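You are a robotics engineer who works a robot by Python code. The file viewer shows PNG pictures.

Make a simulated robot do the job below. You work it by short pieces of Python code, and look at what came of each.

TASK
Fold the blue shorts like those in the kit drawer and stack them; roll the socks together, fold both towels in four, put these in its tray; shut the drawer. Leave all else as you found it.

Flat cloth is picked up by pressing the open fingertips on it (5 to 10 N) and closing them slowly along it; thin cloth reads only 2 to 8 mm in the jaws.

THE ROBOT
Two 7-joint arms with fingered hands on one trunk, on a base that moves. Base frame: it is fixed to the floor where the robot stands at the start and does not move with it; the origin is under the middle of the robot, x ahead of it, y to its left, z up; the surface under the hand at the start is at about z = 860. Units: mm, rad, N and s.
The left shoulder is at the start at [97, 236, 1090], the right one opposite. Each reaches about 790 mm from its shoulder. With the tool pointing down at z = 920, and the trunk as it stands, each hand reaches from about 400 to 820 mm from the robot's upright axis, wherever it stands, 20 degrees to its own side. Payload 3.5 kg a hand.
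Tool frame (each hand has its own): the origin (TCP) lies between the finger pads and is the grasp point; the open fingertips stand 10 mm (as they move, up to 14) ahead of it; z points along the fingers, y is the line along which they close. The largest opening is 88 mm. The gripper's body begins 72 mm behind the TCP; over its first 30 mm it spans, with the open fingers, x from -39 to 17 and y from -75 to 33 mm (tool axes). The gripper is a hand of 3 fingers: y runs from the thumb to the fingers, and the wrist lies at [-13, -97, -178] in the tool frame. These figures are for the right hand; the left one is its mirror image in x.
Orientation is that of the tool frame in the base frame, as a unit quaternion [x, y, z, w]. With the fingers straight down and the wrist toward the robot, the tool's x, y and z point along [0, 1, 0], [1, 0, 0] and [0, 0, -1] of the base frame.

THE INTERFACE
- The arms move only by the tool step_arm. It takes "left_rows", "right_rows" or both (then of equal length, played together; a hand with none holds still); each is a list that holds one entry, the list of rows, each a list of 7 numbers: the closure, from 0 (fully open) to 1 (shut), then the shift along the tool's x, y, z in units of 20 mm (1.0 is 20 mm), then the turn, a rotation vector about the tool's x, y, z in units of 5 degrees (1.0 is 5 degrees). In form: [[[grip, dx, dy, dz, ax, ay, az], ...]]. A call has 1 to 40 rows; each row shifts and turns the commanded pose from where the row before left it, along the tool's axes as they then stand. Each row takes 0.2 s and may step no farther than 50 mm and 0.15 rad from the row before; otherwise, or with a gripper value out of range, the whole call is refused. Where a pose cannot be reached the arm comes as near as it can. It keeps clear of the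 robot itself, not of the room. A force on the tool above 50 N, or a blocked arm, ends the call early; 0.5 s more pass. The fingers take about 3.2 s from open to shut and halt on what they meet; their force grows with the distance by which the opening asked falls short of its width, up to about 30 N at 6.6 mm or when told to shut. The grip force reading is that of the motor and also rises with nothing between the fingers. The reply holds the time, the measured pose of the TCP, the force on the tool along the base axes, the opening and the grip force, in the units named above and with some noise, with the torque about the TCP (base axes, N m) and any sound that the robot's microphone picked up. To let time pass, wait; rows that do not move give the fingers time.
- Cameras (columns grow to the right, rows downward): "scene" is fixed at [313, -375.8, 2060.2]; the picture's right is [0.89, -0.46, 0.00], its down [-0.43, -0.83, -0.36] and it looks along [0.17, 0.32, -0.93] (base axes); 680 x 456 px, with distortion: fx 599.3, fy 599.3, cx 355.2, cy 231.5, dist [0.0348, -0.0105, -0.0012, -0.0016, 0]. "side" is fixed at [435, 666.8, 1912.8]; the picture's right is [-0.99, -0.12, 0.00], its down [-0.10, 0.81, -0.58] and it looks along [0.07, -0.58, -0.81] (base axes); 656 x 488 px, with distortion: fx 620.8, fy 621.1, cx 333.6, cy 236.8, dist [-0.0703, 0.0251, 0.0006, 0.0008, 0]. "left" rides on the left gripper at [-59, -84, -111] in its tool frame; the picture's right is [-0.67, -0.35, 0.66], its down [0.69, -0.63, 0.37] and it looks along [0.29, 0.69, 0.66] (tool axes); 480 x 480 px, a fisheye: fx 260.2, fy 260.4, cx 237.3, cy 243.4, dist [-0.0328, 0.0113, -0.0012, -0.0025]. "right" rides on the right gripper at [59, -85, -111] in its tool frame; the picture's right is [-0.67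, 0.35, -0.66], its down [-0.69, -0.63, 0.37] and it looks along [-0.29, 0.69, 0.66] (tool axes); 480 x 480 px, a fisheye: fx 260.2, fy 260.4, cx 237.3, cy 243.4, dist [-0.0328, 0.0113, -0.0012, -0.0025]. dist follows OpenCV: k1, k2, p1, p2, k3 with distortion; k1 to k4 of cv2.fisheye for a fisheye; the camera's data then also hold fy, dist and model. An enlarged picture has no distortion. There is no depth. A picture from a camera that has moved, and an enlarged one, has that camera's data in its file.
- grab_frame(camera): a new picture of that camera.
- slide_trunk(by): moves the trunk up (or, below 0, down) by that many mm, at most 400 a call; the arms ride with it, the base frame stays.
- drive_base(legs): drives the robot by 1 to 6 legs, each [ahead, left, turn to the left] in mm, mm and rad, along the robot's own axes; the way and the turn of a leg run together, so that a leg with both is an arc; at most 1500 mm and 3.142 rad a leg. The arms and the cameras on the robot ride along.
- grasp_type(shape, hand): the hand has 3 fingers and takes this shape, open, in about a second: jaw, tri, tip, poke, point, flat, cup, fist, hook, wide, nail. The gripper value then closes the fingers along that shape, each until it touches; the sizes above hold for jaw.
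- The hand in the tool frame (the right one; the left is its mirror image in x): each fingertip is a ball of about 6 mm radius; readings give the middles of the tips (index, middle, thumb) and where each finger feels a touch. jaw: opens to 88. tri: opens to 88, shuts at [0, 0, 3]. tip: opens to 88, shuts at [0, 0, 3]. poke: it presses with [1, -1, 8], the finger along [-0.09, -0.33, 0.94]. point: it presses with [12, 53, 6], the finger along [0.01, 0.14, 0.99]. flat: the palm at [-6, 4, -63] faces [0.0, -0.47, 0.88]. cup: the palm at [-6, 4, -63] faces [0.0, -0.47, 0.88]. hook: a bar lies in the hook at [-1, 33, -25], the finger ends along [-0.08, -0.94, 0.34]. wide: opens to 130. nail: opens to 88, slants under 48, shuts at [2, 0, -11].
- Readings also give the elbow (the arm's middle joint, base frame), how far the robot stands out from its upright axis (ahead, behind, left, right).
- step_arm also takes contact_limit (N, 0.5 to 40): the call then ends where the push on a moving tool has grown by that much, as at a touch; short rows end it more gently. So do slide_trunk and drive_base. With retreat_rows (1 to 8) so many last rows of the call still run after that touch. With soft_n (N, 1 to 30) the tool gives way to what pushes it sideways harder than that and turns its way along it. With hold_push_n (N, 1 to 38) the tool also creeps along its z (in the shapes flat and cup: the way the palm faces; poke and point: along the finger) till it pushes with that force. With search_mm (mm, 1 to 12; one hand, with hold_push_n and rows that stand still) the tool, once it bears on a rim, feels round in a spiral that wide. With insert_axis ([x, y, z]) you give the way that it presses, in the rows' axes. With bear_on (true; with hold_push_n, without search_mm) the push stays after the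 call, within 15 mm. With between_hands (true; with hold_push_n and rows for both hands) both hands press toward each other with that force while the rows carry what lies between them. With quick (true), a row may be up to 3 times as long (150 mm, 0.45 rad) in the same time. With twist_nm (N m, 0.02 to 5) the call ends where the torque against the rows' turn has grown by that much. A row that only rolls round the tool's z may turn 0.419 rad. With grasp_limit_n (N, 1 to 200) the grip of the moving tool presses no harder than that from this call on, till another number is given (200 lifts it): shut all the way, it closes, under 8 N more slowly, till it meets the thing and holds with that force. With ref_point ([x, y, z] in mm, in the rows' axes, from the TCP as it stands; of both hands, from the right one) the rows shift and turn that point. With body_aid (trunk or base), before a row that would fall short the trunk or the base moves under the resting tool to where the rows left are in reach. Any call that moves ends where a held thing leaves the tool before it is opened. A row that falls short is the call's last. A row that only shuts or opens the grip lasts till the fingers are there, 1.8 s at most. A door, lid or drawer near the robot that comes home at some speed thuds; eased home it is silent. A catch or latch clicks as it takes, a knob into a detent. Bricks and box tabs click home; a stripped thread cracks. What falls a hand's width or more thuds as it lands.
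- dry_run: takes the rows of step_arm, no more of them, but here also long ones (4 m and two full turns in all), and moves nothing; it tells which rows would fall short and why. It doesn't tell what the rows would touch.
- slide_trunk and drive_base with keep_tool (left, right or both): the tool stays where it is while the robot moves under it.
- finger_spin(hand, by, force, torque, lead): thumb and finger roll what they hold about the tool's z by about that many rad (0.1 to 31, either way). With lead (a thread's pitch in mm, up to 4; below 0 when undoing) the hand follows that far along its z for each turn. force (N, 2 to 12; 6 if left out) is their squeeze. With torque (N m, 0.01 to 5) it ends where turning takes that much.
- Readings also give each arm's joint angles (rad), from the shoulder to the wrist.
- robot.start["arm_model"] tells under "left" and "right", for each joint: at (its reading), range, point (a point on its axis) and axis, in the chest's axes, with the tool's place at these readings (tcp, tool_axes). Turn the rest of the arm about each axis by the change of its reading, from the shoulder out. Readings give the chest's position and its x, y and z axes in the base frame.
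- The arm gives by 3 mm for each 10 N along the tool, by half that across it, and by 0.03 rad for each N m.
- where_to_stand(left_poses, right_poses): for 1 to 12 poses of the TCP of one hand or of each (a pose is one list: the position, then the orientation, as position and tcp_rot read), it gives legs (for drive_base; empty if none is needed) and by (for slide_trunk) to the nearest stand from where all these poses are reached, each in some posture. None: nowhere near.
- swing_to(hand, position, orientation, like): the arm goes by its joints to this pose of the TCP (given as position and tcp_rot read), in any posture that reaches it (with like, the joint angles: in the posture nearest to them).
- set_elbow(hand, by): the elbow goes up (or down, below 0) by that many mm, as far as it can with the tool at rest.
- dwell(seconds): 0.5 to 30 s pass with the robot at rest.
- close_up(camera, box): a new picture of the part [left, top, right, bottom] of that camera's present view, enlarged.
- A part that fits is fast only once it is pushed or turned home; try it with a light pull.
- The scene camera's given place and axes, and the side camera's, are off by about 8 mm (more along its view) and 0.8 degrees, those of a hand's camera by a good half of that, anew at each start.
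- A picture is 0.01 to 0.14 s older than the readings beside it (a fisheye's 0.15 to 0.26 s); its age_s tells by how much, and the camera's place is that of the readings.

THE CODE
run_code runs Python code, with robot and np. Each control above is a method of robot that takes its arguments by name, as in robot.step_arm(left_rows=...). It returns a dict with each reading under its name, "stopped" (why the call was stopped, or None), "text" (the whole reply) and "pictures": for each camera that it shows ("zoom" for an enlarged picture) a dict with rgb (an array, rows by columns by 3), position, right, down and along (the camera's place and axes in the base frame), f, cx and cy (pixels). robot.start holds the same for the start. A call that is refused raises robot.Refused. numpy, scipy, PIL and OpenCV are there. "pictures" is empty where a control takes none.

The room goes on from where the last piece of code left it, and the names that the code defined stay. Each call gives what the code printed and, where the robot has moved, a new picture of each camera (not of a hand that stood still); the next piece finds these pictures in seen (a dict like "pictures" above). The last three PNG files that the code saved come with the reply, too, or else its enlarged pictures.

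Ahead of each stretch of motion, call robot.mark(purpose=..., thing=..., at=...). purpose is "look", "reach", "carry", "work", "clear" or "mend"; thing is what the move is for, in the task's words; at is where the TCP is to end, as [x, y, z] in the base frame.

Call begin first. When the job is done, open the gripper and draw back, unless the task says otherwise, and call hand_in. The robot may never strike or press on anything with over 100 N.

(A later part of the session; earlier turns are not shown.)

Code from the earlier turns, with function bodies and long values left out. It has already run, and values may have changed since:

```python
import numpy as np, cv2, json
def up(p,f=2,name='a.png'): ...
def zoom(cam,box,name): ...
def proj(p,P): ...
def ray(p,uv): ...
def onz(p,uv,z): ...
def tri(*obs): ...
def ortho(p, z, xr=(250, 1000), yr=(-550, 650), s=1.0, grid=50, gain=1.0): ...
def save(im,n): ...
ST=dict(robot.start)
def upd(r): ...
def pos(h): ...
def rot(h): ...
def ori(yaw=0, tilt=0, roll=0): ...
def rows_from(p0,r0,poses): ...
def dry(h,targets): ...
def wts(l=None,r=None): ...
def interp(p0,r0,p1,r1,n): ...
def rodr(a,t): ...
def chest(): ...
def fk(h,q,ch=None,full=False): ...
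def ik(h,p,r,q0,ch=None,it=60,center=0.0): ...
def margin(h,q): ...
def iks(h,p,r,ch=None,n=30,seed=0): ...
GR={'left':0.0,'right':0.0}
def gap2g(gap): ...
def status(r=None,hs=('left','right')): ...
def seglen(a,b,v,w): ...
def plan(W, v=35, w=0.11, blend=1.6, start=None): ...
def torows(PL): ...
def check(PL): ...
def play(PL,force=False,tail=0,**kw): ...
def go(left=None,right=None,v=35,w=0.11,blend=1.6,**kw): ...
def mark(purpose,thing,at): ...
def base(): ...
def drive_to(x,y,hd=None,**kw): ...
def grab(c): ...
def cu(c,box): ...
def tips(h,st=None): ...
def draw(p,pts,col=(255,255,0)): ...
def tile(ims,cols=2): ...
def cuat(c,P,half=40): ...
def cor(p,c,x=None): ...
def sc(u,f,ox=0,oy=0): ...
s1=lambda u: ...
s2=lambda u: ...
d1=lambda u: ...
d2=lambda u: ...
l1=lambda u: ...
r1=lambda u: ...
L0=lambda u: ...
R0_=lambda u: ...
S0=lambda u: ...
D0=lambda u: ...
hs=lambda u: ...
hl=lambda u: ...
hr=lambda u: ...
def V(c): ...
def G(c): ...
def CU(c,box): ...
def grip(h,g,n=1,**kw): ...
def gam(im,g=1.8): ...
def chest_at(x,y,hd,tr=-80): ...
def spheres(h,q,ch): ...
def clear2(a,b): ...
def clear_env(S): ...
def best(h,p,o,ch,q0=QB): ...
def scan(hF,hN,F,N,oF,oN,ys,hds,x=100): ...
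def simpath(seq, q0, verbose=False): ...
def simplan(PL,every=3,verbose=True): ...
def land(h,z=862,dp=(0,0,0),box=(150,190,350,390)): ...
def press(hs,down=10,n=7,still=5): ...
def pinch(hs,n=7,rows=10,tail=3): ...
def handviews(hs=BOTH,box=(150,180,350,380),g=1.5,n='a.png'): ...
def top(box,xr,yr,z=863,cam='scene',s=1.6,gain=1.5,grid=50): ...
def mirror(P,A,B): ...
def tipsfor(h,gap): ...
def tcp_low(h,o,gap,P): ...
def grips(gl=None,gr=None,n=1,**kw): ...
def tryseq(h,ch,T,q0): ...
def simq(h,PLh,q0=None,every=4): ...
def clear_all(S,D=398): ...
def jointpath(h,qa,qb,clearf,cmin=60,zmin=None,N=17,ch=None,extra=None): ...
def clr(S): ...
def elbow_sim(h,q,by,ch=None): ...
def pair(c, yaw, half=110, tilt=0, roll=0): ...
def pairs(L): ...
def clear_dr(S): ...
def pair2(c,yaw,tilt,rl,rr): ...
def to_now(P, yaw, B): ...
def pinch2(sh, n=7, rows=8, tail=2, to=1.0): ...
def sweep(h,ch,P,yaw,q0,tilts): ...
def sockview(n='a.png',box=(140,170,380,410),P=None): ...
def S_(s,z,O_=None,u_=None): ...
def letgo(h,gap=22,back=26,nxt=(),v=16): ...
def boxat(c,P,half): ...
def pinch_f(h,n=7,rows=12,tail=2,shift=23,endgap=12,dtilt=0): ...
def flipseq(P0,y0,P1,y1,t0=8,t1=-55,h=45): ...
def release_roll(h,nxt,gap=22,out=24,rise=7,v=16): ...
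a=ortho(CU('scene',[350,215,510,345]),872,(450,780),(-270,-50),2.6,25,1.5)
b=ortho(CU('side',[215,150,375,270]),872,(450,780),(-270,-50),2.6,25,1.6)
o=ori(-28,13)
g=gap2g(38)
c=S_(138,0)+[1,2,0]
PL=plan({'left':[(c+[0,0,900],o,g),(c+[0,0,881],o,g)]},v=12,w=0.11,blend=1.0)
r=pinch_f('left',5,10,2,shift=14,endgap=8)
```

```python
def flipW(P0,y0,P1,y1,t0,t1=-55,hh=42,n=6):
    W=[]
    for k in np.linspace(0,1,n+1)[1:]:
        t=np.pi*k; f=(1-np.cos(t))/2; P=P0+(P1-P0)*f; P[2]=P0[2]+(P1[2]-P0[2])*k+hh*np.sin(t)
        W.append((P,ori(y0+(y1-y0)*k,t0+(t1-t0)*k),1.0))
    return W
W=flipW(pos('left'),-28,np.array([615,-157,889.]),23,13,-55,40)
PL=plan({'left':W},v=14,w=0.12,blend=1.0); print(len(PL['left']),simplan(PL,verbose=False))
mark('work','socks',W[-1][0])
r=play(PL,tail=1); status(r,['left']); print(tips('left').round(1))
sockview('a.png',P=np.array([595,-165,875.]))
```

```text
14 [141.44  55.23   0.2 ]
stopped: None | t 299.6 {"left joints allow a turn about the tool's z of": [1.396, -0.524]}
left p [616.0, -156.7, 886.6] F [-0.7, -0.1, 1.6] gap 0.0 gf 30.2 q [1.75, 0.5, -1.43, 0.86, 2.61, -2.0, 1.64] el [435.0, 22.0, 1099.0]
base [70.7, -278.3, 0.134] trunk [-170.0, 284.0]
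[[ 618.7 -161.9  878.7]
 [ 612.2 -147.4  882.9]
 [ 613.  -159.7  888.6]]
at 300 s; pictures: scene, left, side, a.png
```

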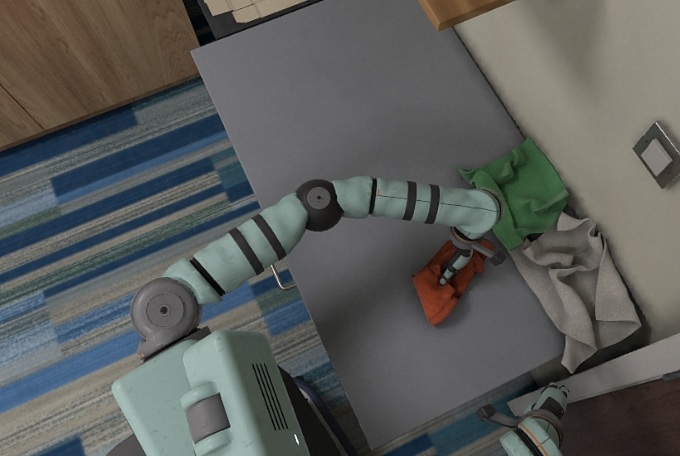

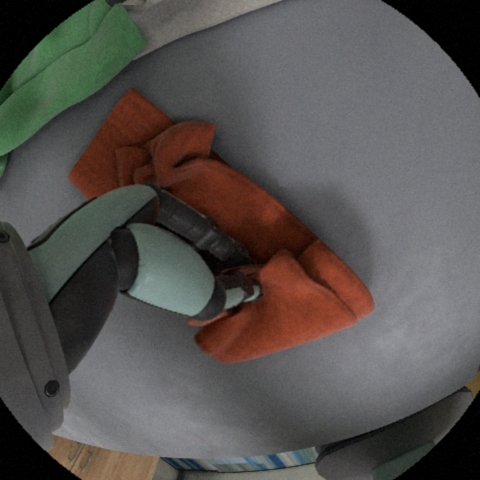

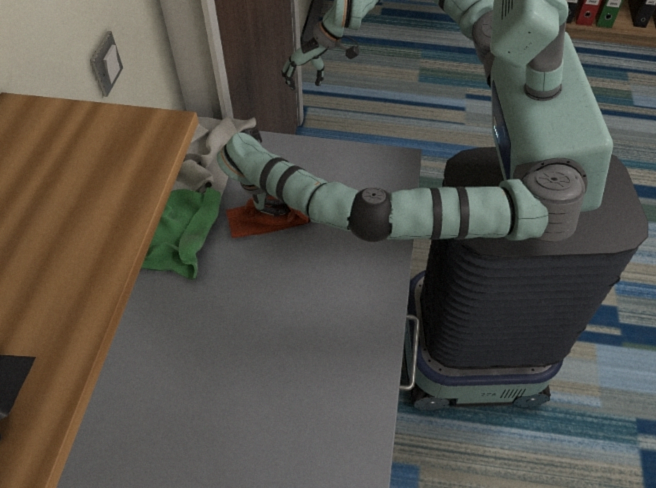

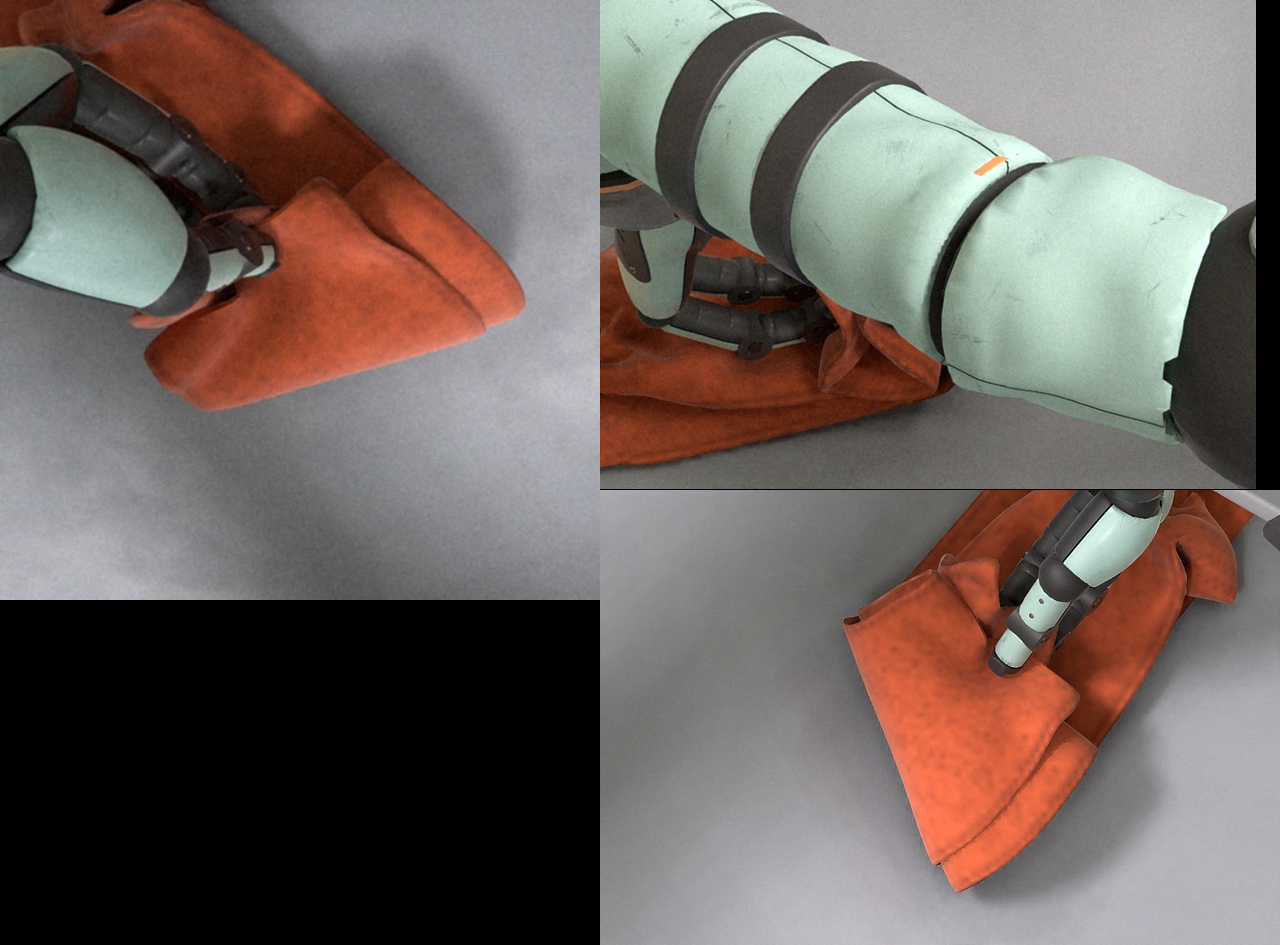

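```python
g=gap2g(42)
PL=release_roll('left',[(np.array([628,-152,928.]),ori(20,-38),gap2g(30)),(np.array([568,-172,930.]),ori(8,12),g)],out=20,rise=8)
print(len(PL['left']),simplan(PL,verbose=False))
mark('clear','socks',[568,-172,930])
r=play(PL,tail=1); status(r,['left'])
sockview('a.png',P=np.array([595,-165,875.]))
def rollview(n='b.png',xr=(480,790),yr=(-270,-50),z=875):
    c=np.array([(xr[0]+xr[1])/2,(yr[0]+yr[1])/2,z])
    def bx(cam,hw,hh):
        x,y=np.ravel(proj(G(cam),c[None]))[:2]; return [int(x-hw),int(y-hh),int(x+hw),int(y+hh)]
    a=ortho(CU('scene',bx('scene',95,80)),z,xr,yr,2.6,25,1.5); b=ortho(CU('side',bx('side',90,62)),z,xr,yr,2.6,25,1.6); save(np.hstack([a,b]),n)
rollview()
```

```text
18 [123.11  54.71   0.21]
stopped: None | t 304.0 {"left joints allow a turn about the tool's z of": [3.142, -0.524]}
left p [567.3, -172.3, 930.2] F [3.1, 1.7, 0.5] gap 41.5 gf 0.1 q [1.86, 0.81, -1.52, 2.16, 1.37, -1.84, 2.44] el [404.0, 99.0, 1157.0]
base [70.7, -278.3, 0.134] trunk [-170.0, 284.0]
at 304 s; pictures: scene, left, side, a.png, b.png
```

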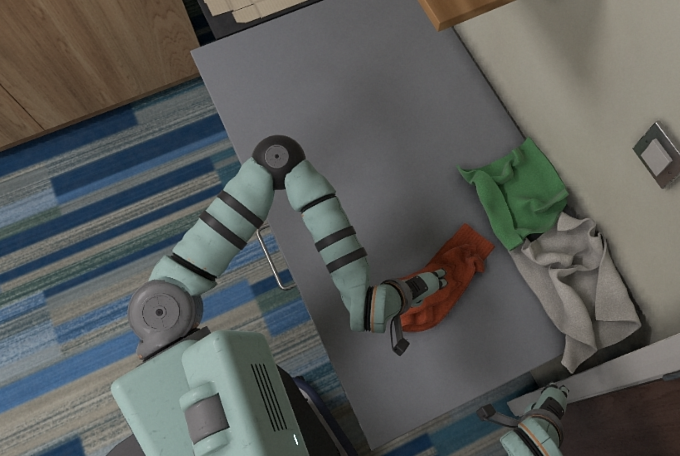

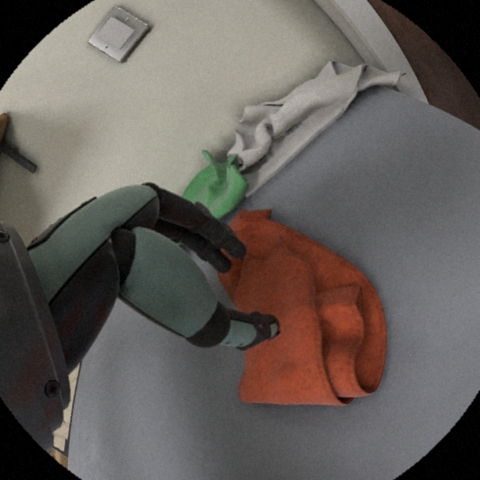

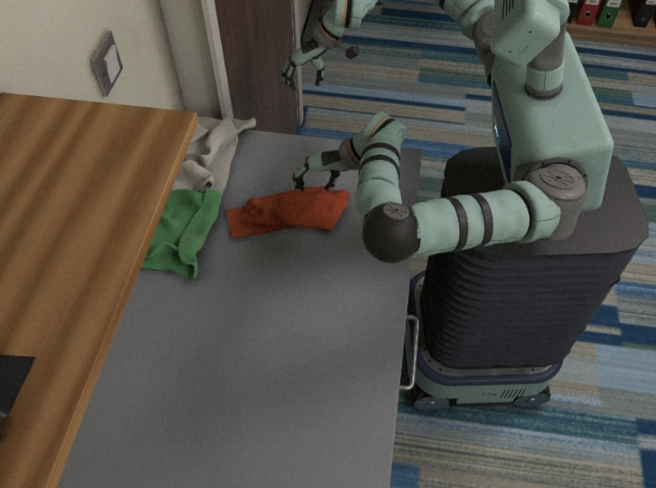

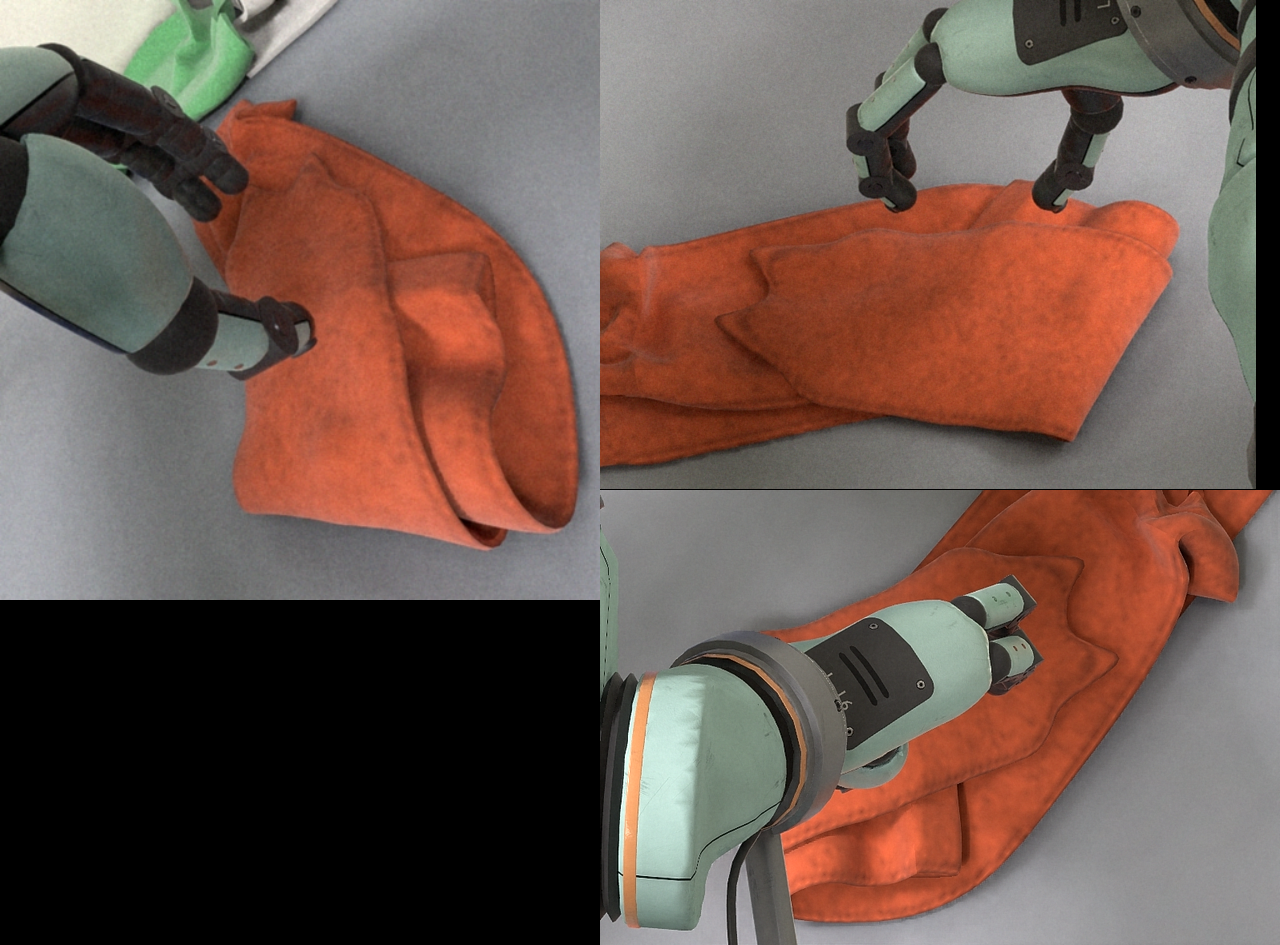

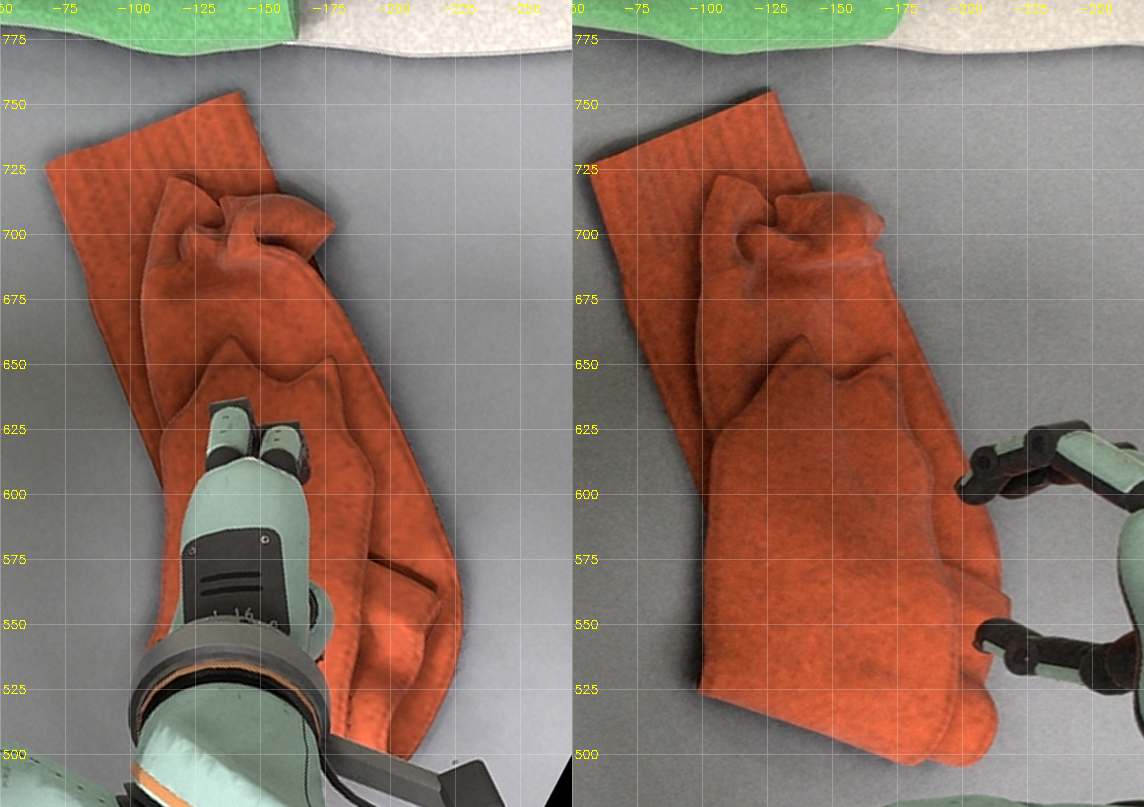

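```python
q0=np.array(ST['left_joint angles'])
ch=chest()
for P in ([675,-142,890],[650,-150,890],[630,-160,890]):
    print(P,sweep('left',ch,np.array(P,float),20,q0,[0,-15,-25,-35,-45,-55]))
for tr in (-80,):
    ch2=chest_at(70.7,-278.3,7.7,tr)
    print(sweep('left',ch2,np.array([675,-142,890.]),20,q0,[0,-15,-25,-35,-45,-55]))
print(sweep('left',ch,np.array([522,-157,876.]),-20,q0,[0,8,15,25,35]))
a=CU('left',[170,190,430,450]); save(cv2.resize(gam(a['rgb'],1.6),(900,900)),'a.png')
a=CU('side',[270,165,370,240]); save(gam(a['rgb'],1.8),'b.png')
```

```text
[675, -142, 890] [(0, 0, 0.96, 78), (-15, 0, 1.03, 79), (-25, 0, 0.88, 77), (-35, 0, 0.68, 72), (-45, 3, 0.3, 65), (-55, 39, 0.32, 66)]
[650, -150, 890] [(0, 0, 0.85, 78), (-15, 0, 1.07, 79), (-25, 0, 0.88, 77), (-35, 0, 0.68, 72), (-45, 0, 0.47, 65), (-55, 13, 0.1, 56)]
[630, -160, 890] [(0, 0, 0.76, 78), (-15, 0, 0.98, 79), (-25, 0, 0.88, 77), (-35, 0, 0.68, 72), (-45, 0, 0.48, 65), (-55, 0, 0.26, 56)]
[(0, 0, 0.81, 78), (-15, 0, 0.86, 79), (-25, 0, 0.67, 77), (-35, 0, 0.47, 72), (-45, 0, 0.26, 65), (-55, 0, 0.02, 56)]
[(0, 0, 0.29, 64), (8, 0, 0.21, 61), (15, 0, 0.15, 57), (25, 0, 0.1, 50), (35, 0, 0.09, 34)]
at 304 s; pictures: a.png, b.png
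```

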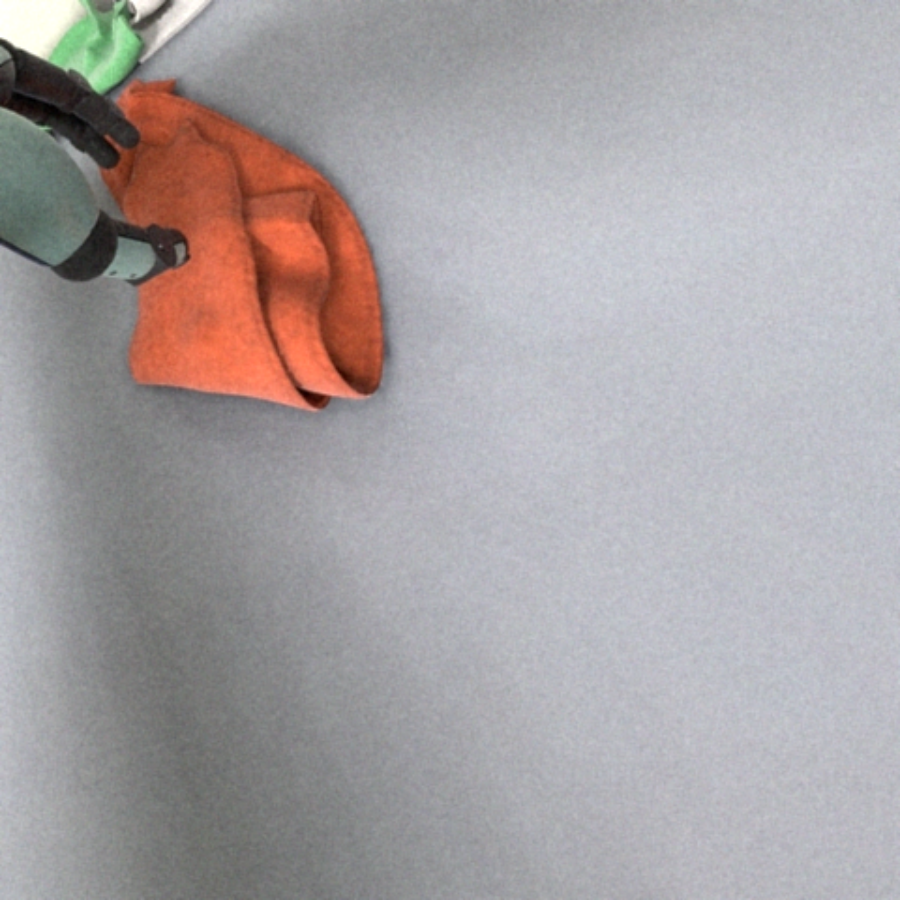

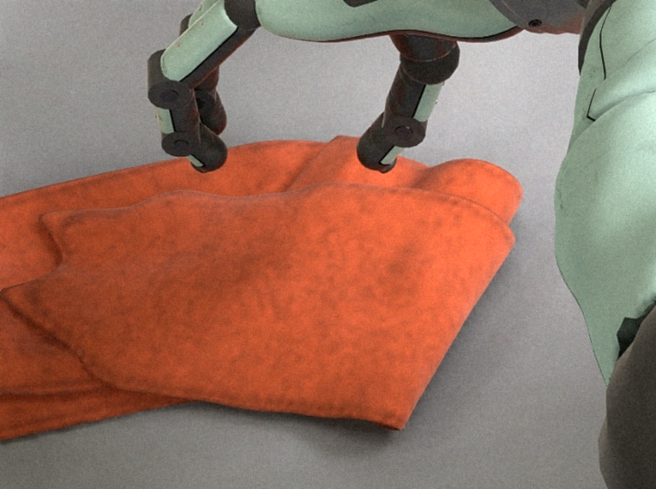

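```python
def scoop(h,yaw,dh=7,n=5,rows=11,tail=2,endgap=8,tmax=24):
    # close with the fingers staying put and the thumb staying low
    p=pos(h); o0=rot(h); g0=GR[h]; gap0=ST[h+'_finger_gap']; ge=gap2g(endgap)
    t0=np.degrees(np.arcsin(o0.apply([0,1,0])[2])); F=p+o0.apply([0,gap0/2+6,3]); PL=[]
    tl=lambda gp: np.degrees(np.arcsin(dh/(gp+12)))
    for g_ in np.linspace(g0,1,rows+1)[1:]:
        fr=min(1,(g_-g0)/(ge-g0)); gp=gap0+(endgap-gap0)*fr; t=min(tmax,t0+tl(gp)-tl(gap0)); o=ori(yaw,t)
        PL.append((F-o.apply([0,gp/2+6,3]),o,float(g_)))
    return play({h:PL},tail=tail,hold_push_n=n)
o=ori(-20,9); g=gap2g(46); c=np.array([522,-155,0.])
PL=plan({'left':[(c+[0,0,912],o,g),(c+[0,0,880],o,g)]},v=14,w=0.13,blend=1.0); print(simplan(PL,verbose=False))
mark('mend','socks',c+[0,0,874])
r=play(PL,tail=0)
r=press(['left'],down=6,n=6,still=5); status(r,['left']); print(tips('left').round(1),ST['left_torque'])
sockview('a.png')
```

```text
[137.24  64.67   0.18]
stopped: None | t 307.5 {'left_mean force': [-1.27, 0.76, 4.74], 'left_touch': [None, None, [-2.9, -35.0, 9.4]], 'right_mean force': [-1.19, -0.05, 0.32], "left joints allow a turn about the tool's z of": [0.698, -0.873]}
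left p [523.2, -154.3, 875.2] F [-2.0, 0.8, 5.5] gap 46.2 gf 0.1 q [1.58, 1.04, -1.47, 2.32, 0.97, -1.31, 1.79] el [358.0, 175.0, 1104.0]
base [70.7, -278.3, 0.134] trunk [-170.0, 284.0]
[[ 548.2 -170.1  876.4]
 [ 553.  -155.2  876.4]
 [ 496.5 -144.4  867.5]] [-0.04, 0.01, -0.04]
at 308 s; pictures: scene, left, side, a.png
```

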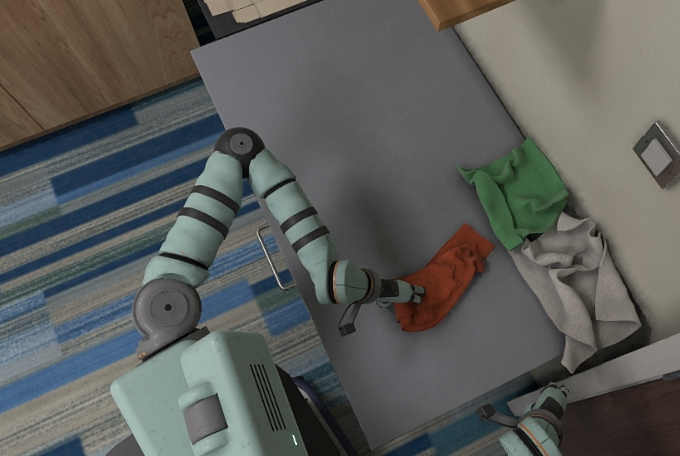

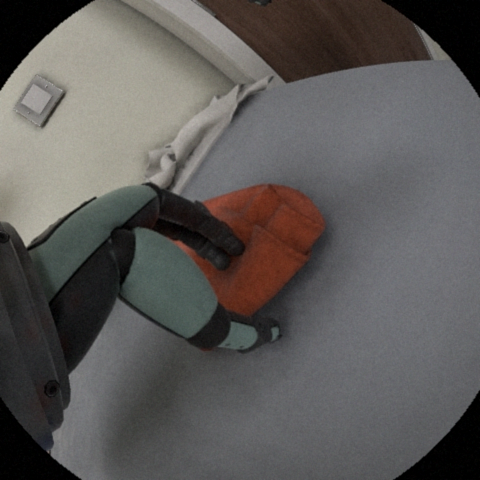

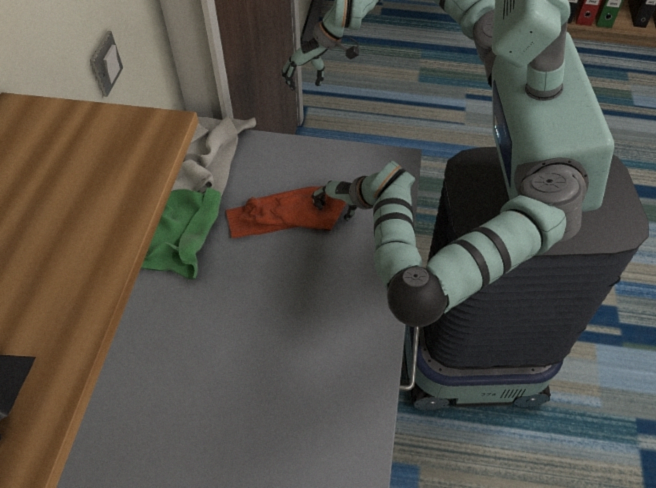

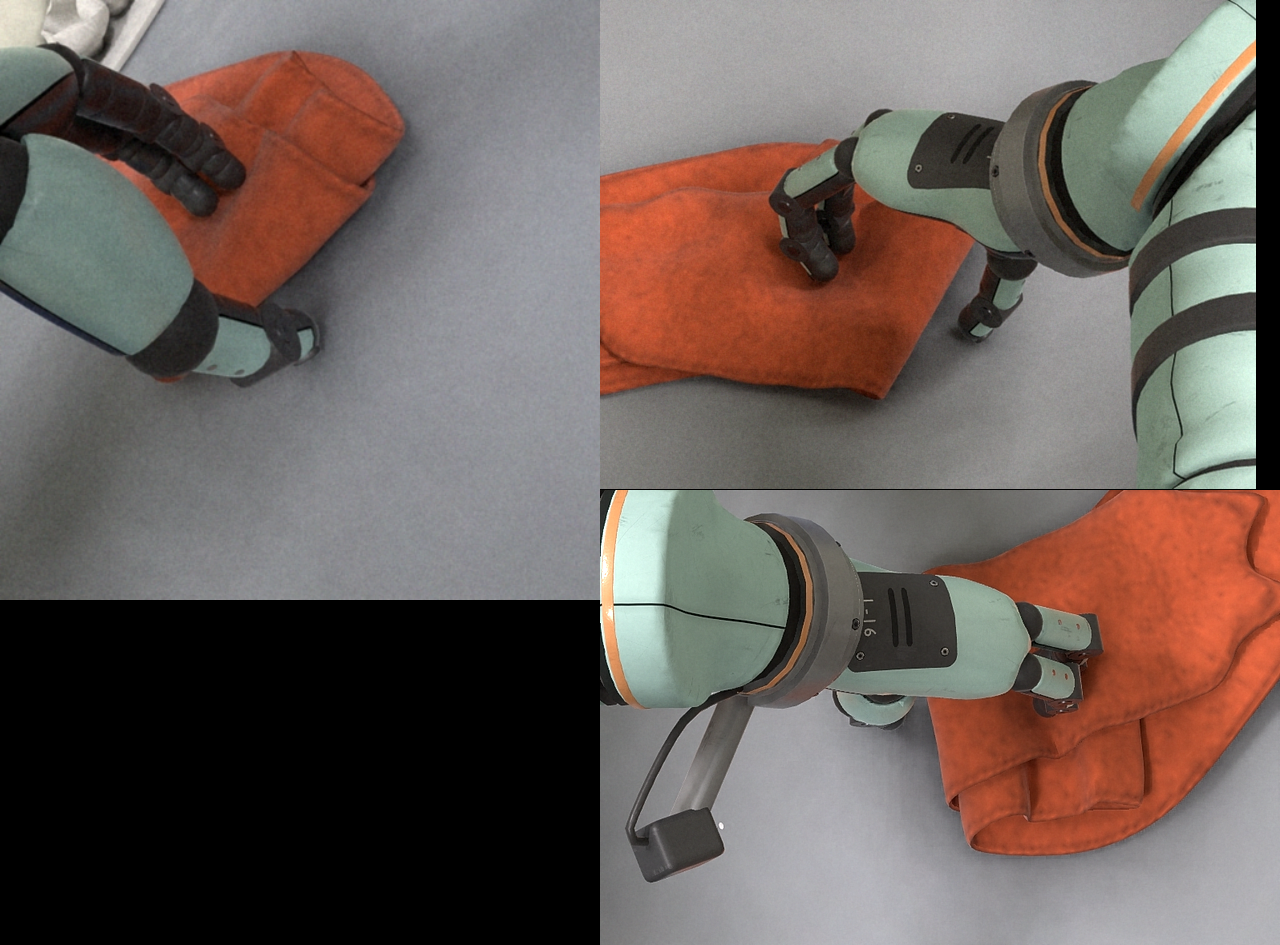

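```python
mark('work','socks',[542,-162,874])
r=scoop('left',-20,dh=7,n=5,rows=12); status(r,['left']); print(tips('left').round(1))
sockview('a.png')
```

```text
stopped: None | t 311.6 {'left_mean force': [0.76, 0.68, 5.51], 'right_mean force': [-1.09, -0.23, 0.4], "left joints allow a turn about the tool's z of": [3.491, -1.047]}
left p [541.2, -161.6, 873.9] F [0.7, 1.2, 6.2] gap 8.2 gf 30.4 q [1.41, 1.02, -1.43, 2.34, 0.58, -1.33, 1.9] el [349.0, 182.0, 1062.0]
base [70.7, -278.3, 0.134] trunk [-170.0, 284.0]
[[ 550.4 -170.7  875.1]
 [ 553.2 -155.7  875.5]
 [ 536.3 -162.2  871.4]]
at 312 s; pictures: scene, left, side, a.png
```

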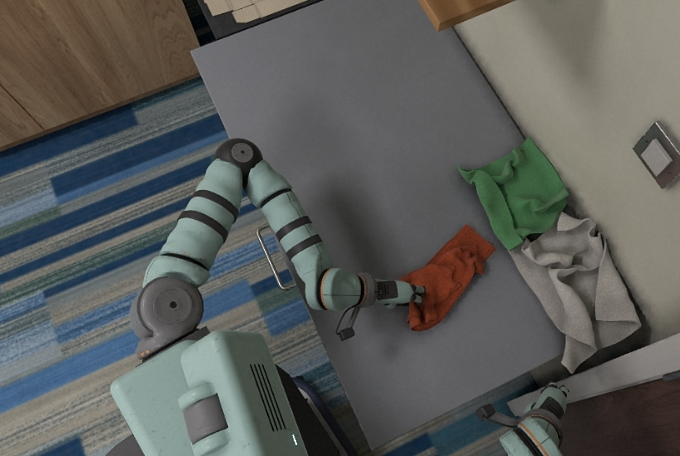

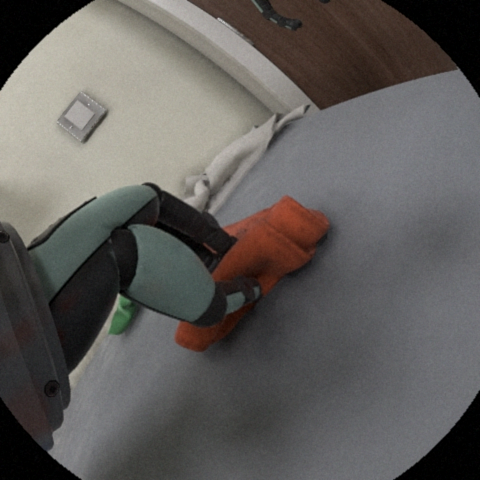

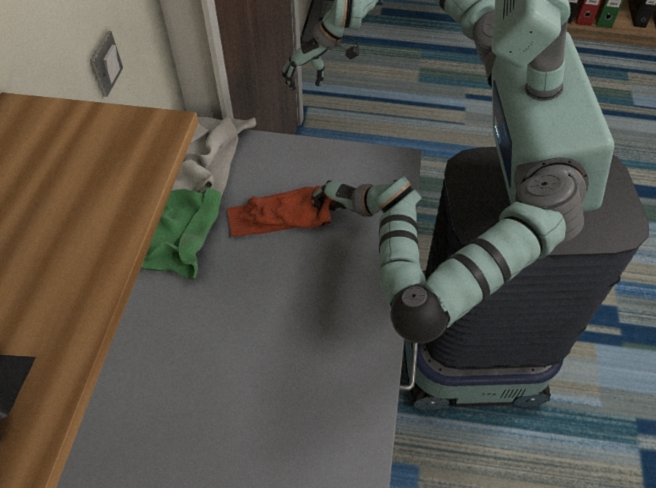

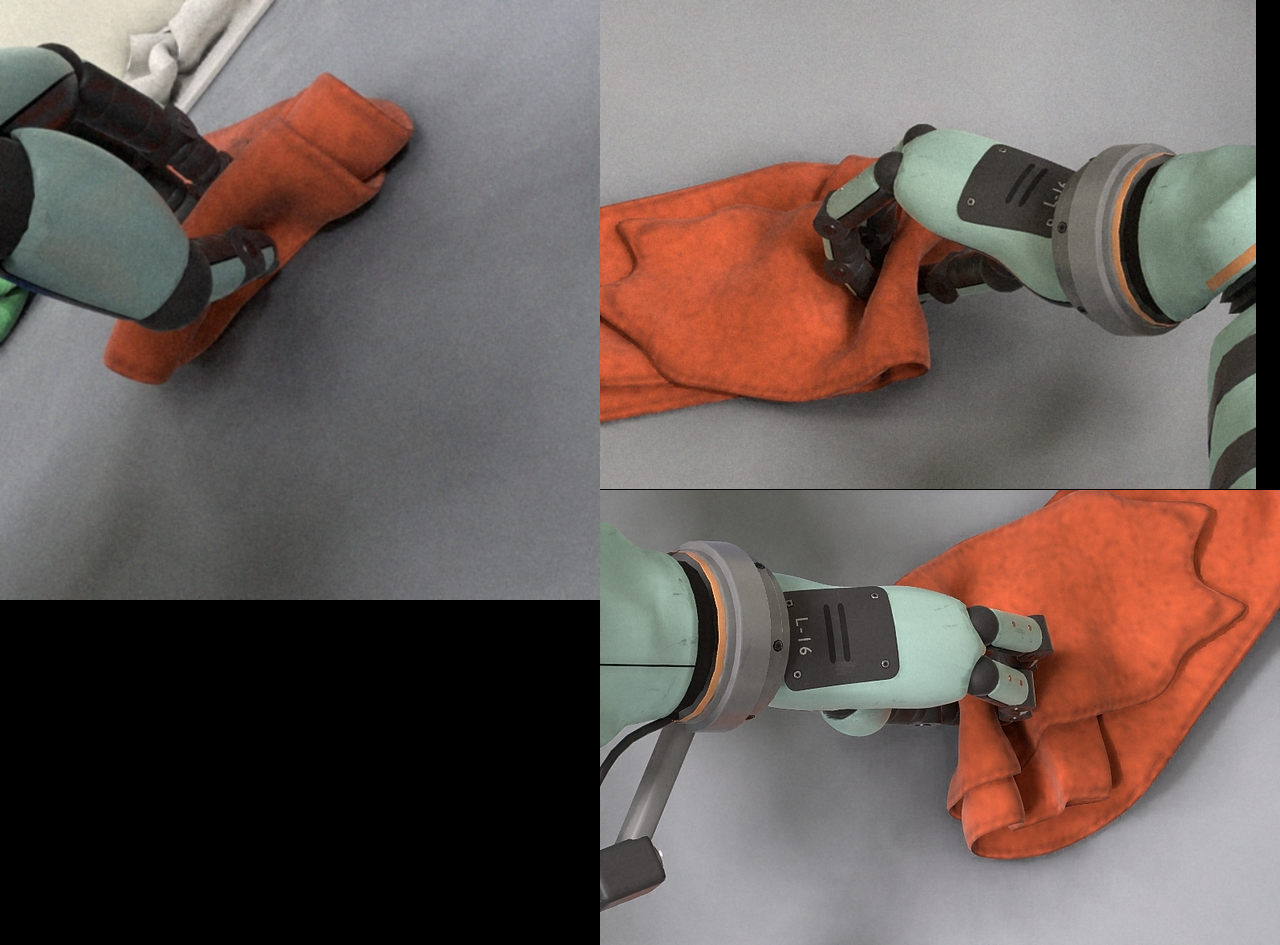

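```python
W=flipW(pos('left'),-20,np.array([659,-146,891.]),22,21,-42,48)
PL=plan({'left':W},v=14,w=0.12,blend=1.0); print(len(PL['left']),simplan(PL,verbose=False))
mark('work','socks',W[-1][0])
r=play(PL,tail=1); status(r,['left']); print(tips('left').round(1))
sockview('a.png',P=np.array([635,-155,875.]))
```

```text
14 [145.92  55.72   0.19]
stopped: None | t 314.9 {"left joints allow a turn about the tool's z of": [1.222, -0.349]}
left p [660.3, -146.4, 889.7] F [-1.2, -0.5, 1.6] gap 3.4 gf 29.7 q [1.78, 0.45, -1.41, 0.78, 2.37, -1.89, 1.53] el [437.0, 7.0, 1107.0]
base [70.7, -278.3, 0.134] trunk [-171.0, 284.0]
[[ 666.  -149.5  882.4]
 [ 660.4 -135.2  882.7]
 [ 653.3 -148.5  894.4]]
at 315 s; pictures: scene, left, side, a.png
```

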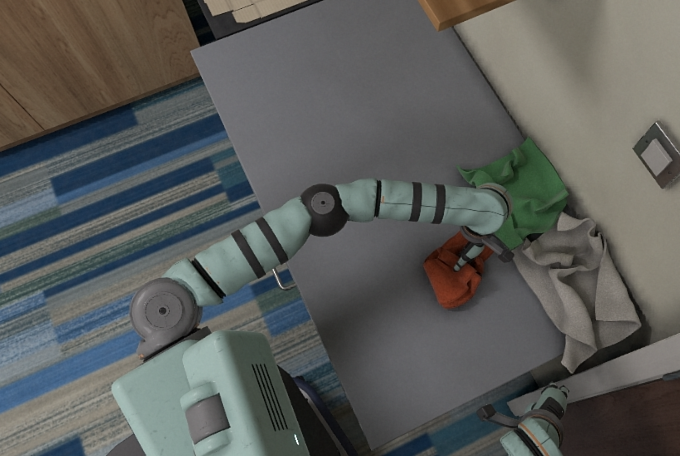

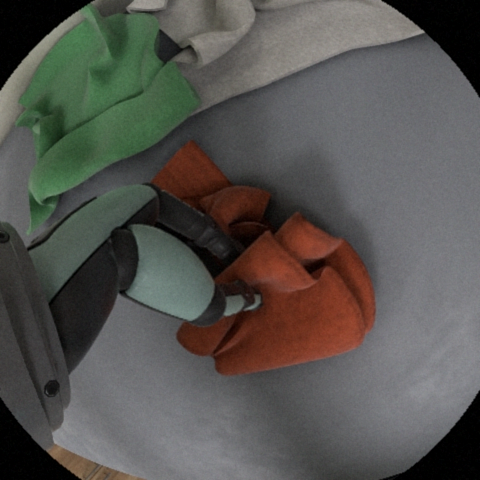

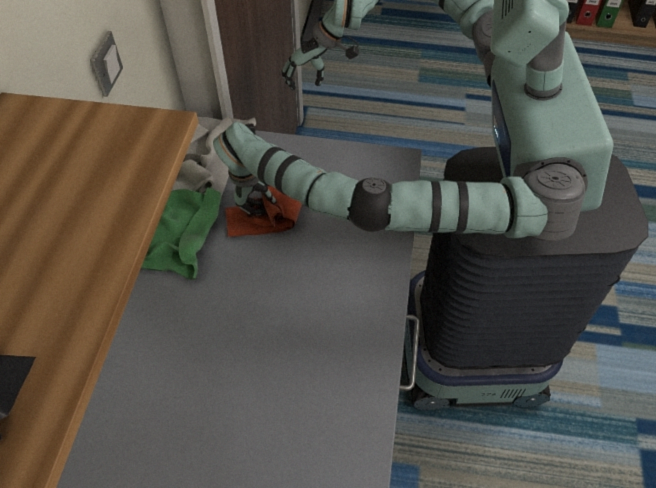

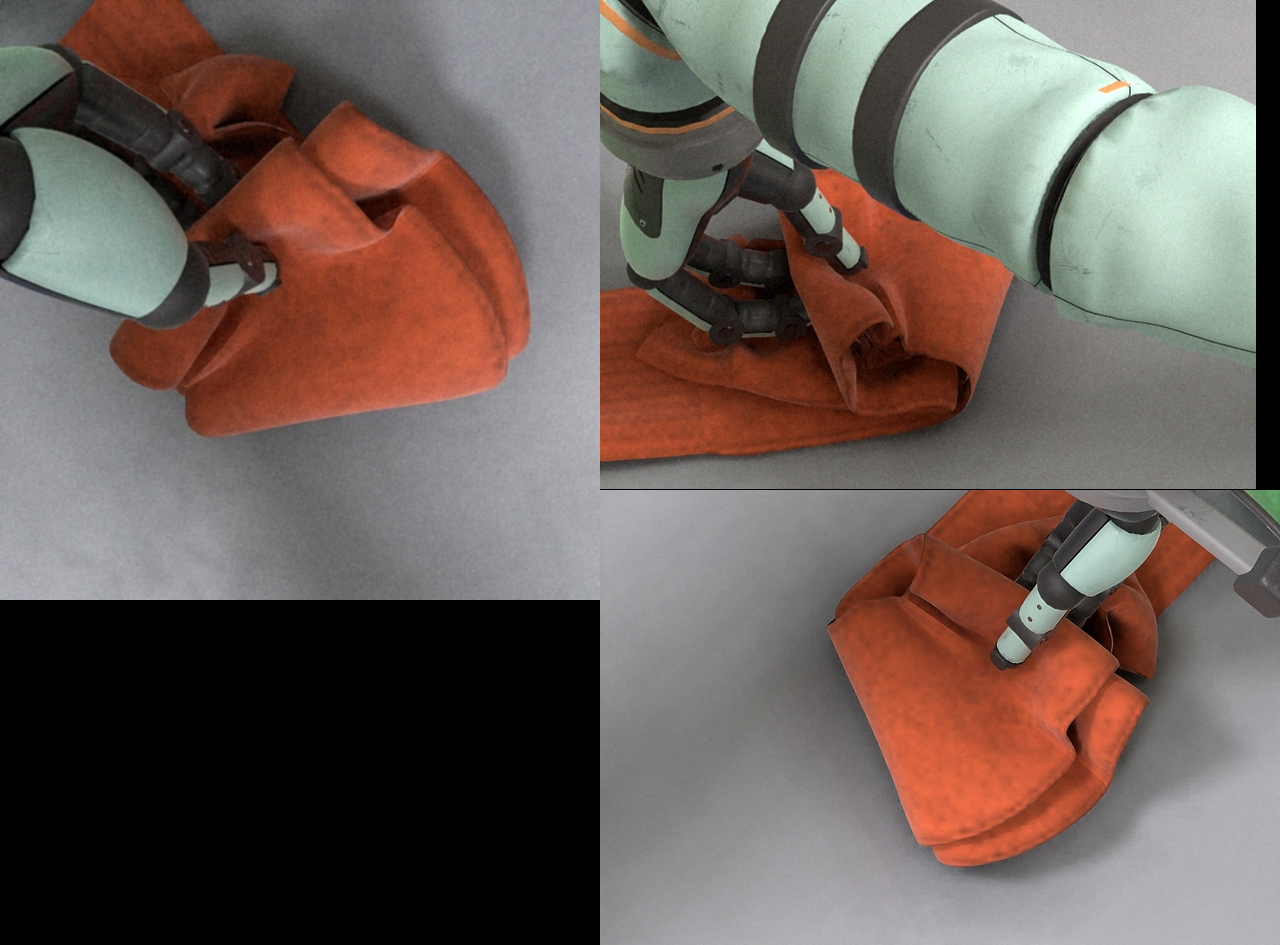

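```python
def release_roll2(h,yaw,tilt,nxt,gap=22,out=22,rise=8,dt=6,v=14):
    o=rot(h); p=pos(h); yv=o.apply([0,1,0]); zv=o.apply([0,0,1]); g=gap2g(gap); d=-zv.copy(); d[2]=0; d/=np.linalg.norm(d)
    sh=(gap-ST[h+'_finger_gap'])/2-3
    PL=[(p-yv*sh*t,o,g) for t in (0.25,0.5,0.75,1,1)]; p1=PL[-1][0]
    P2=plan({h:[(p1+d*out+[0,0,rise],ori(yaw,tilt+dt),g)]+list(nxt)},v=v,w=0.13,blend=1.2,start={h:(p1,o,g)})
    return {h:PL+P2[h]}
g=gap2g(50)
PL=release_roll2('left',22,-42,[(np.array([682,-138,938.]),ori(20,-22),gap2g(30)),(np.array([612,-165,945.]),ori(8,10),g)])
print(len(PL['left']),simplan(PL,verbose=False))
mark('clear','socks',[612,-165,945])
r=play(PL,tail=2); status(r,['left'])
sockview('a.png',P=np.array([635,-155,875.])); rollview(z=885)
```

```text
17 [124.4   67.96   0.49]
stopped: None | t 319.0 {'left_mean force': [2.75, 0.58, 0.81], 'right_mean force': [-0.98, -0.33, 0.18], "left joints allow a turn about the tool's z of": [2.967, -1.222]}
left p [611.1, -165.0, 944.3] F [2.7, 0.4, 0.4] gap 49.3 gf 0.1 q [1.94, 0.83, -1.58, 1.99, 1.37, -1.6, 2.23] el [399.0, 96.0, 1180.0]
base [70.7, -278.3, 0.134] trunk [-171.0, 284.0]
at 319 s; pictures: scene, left, side, a.png, b.png
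```

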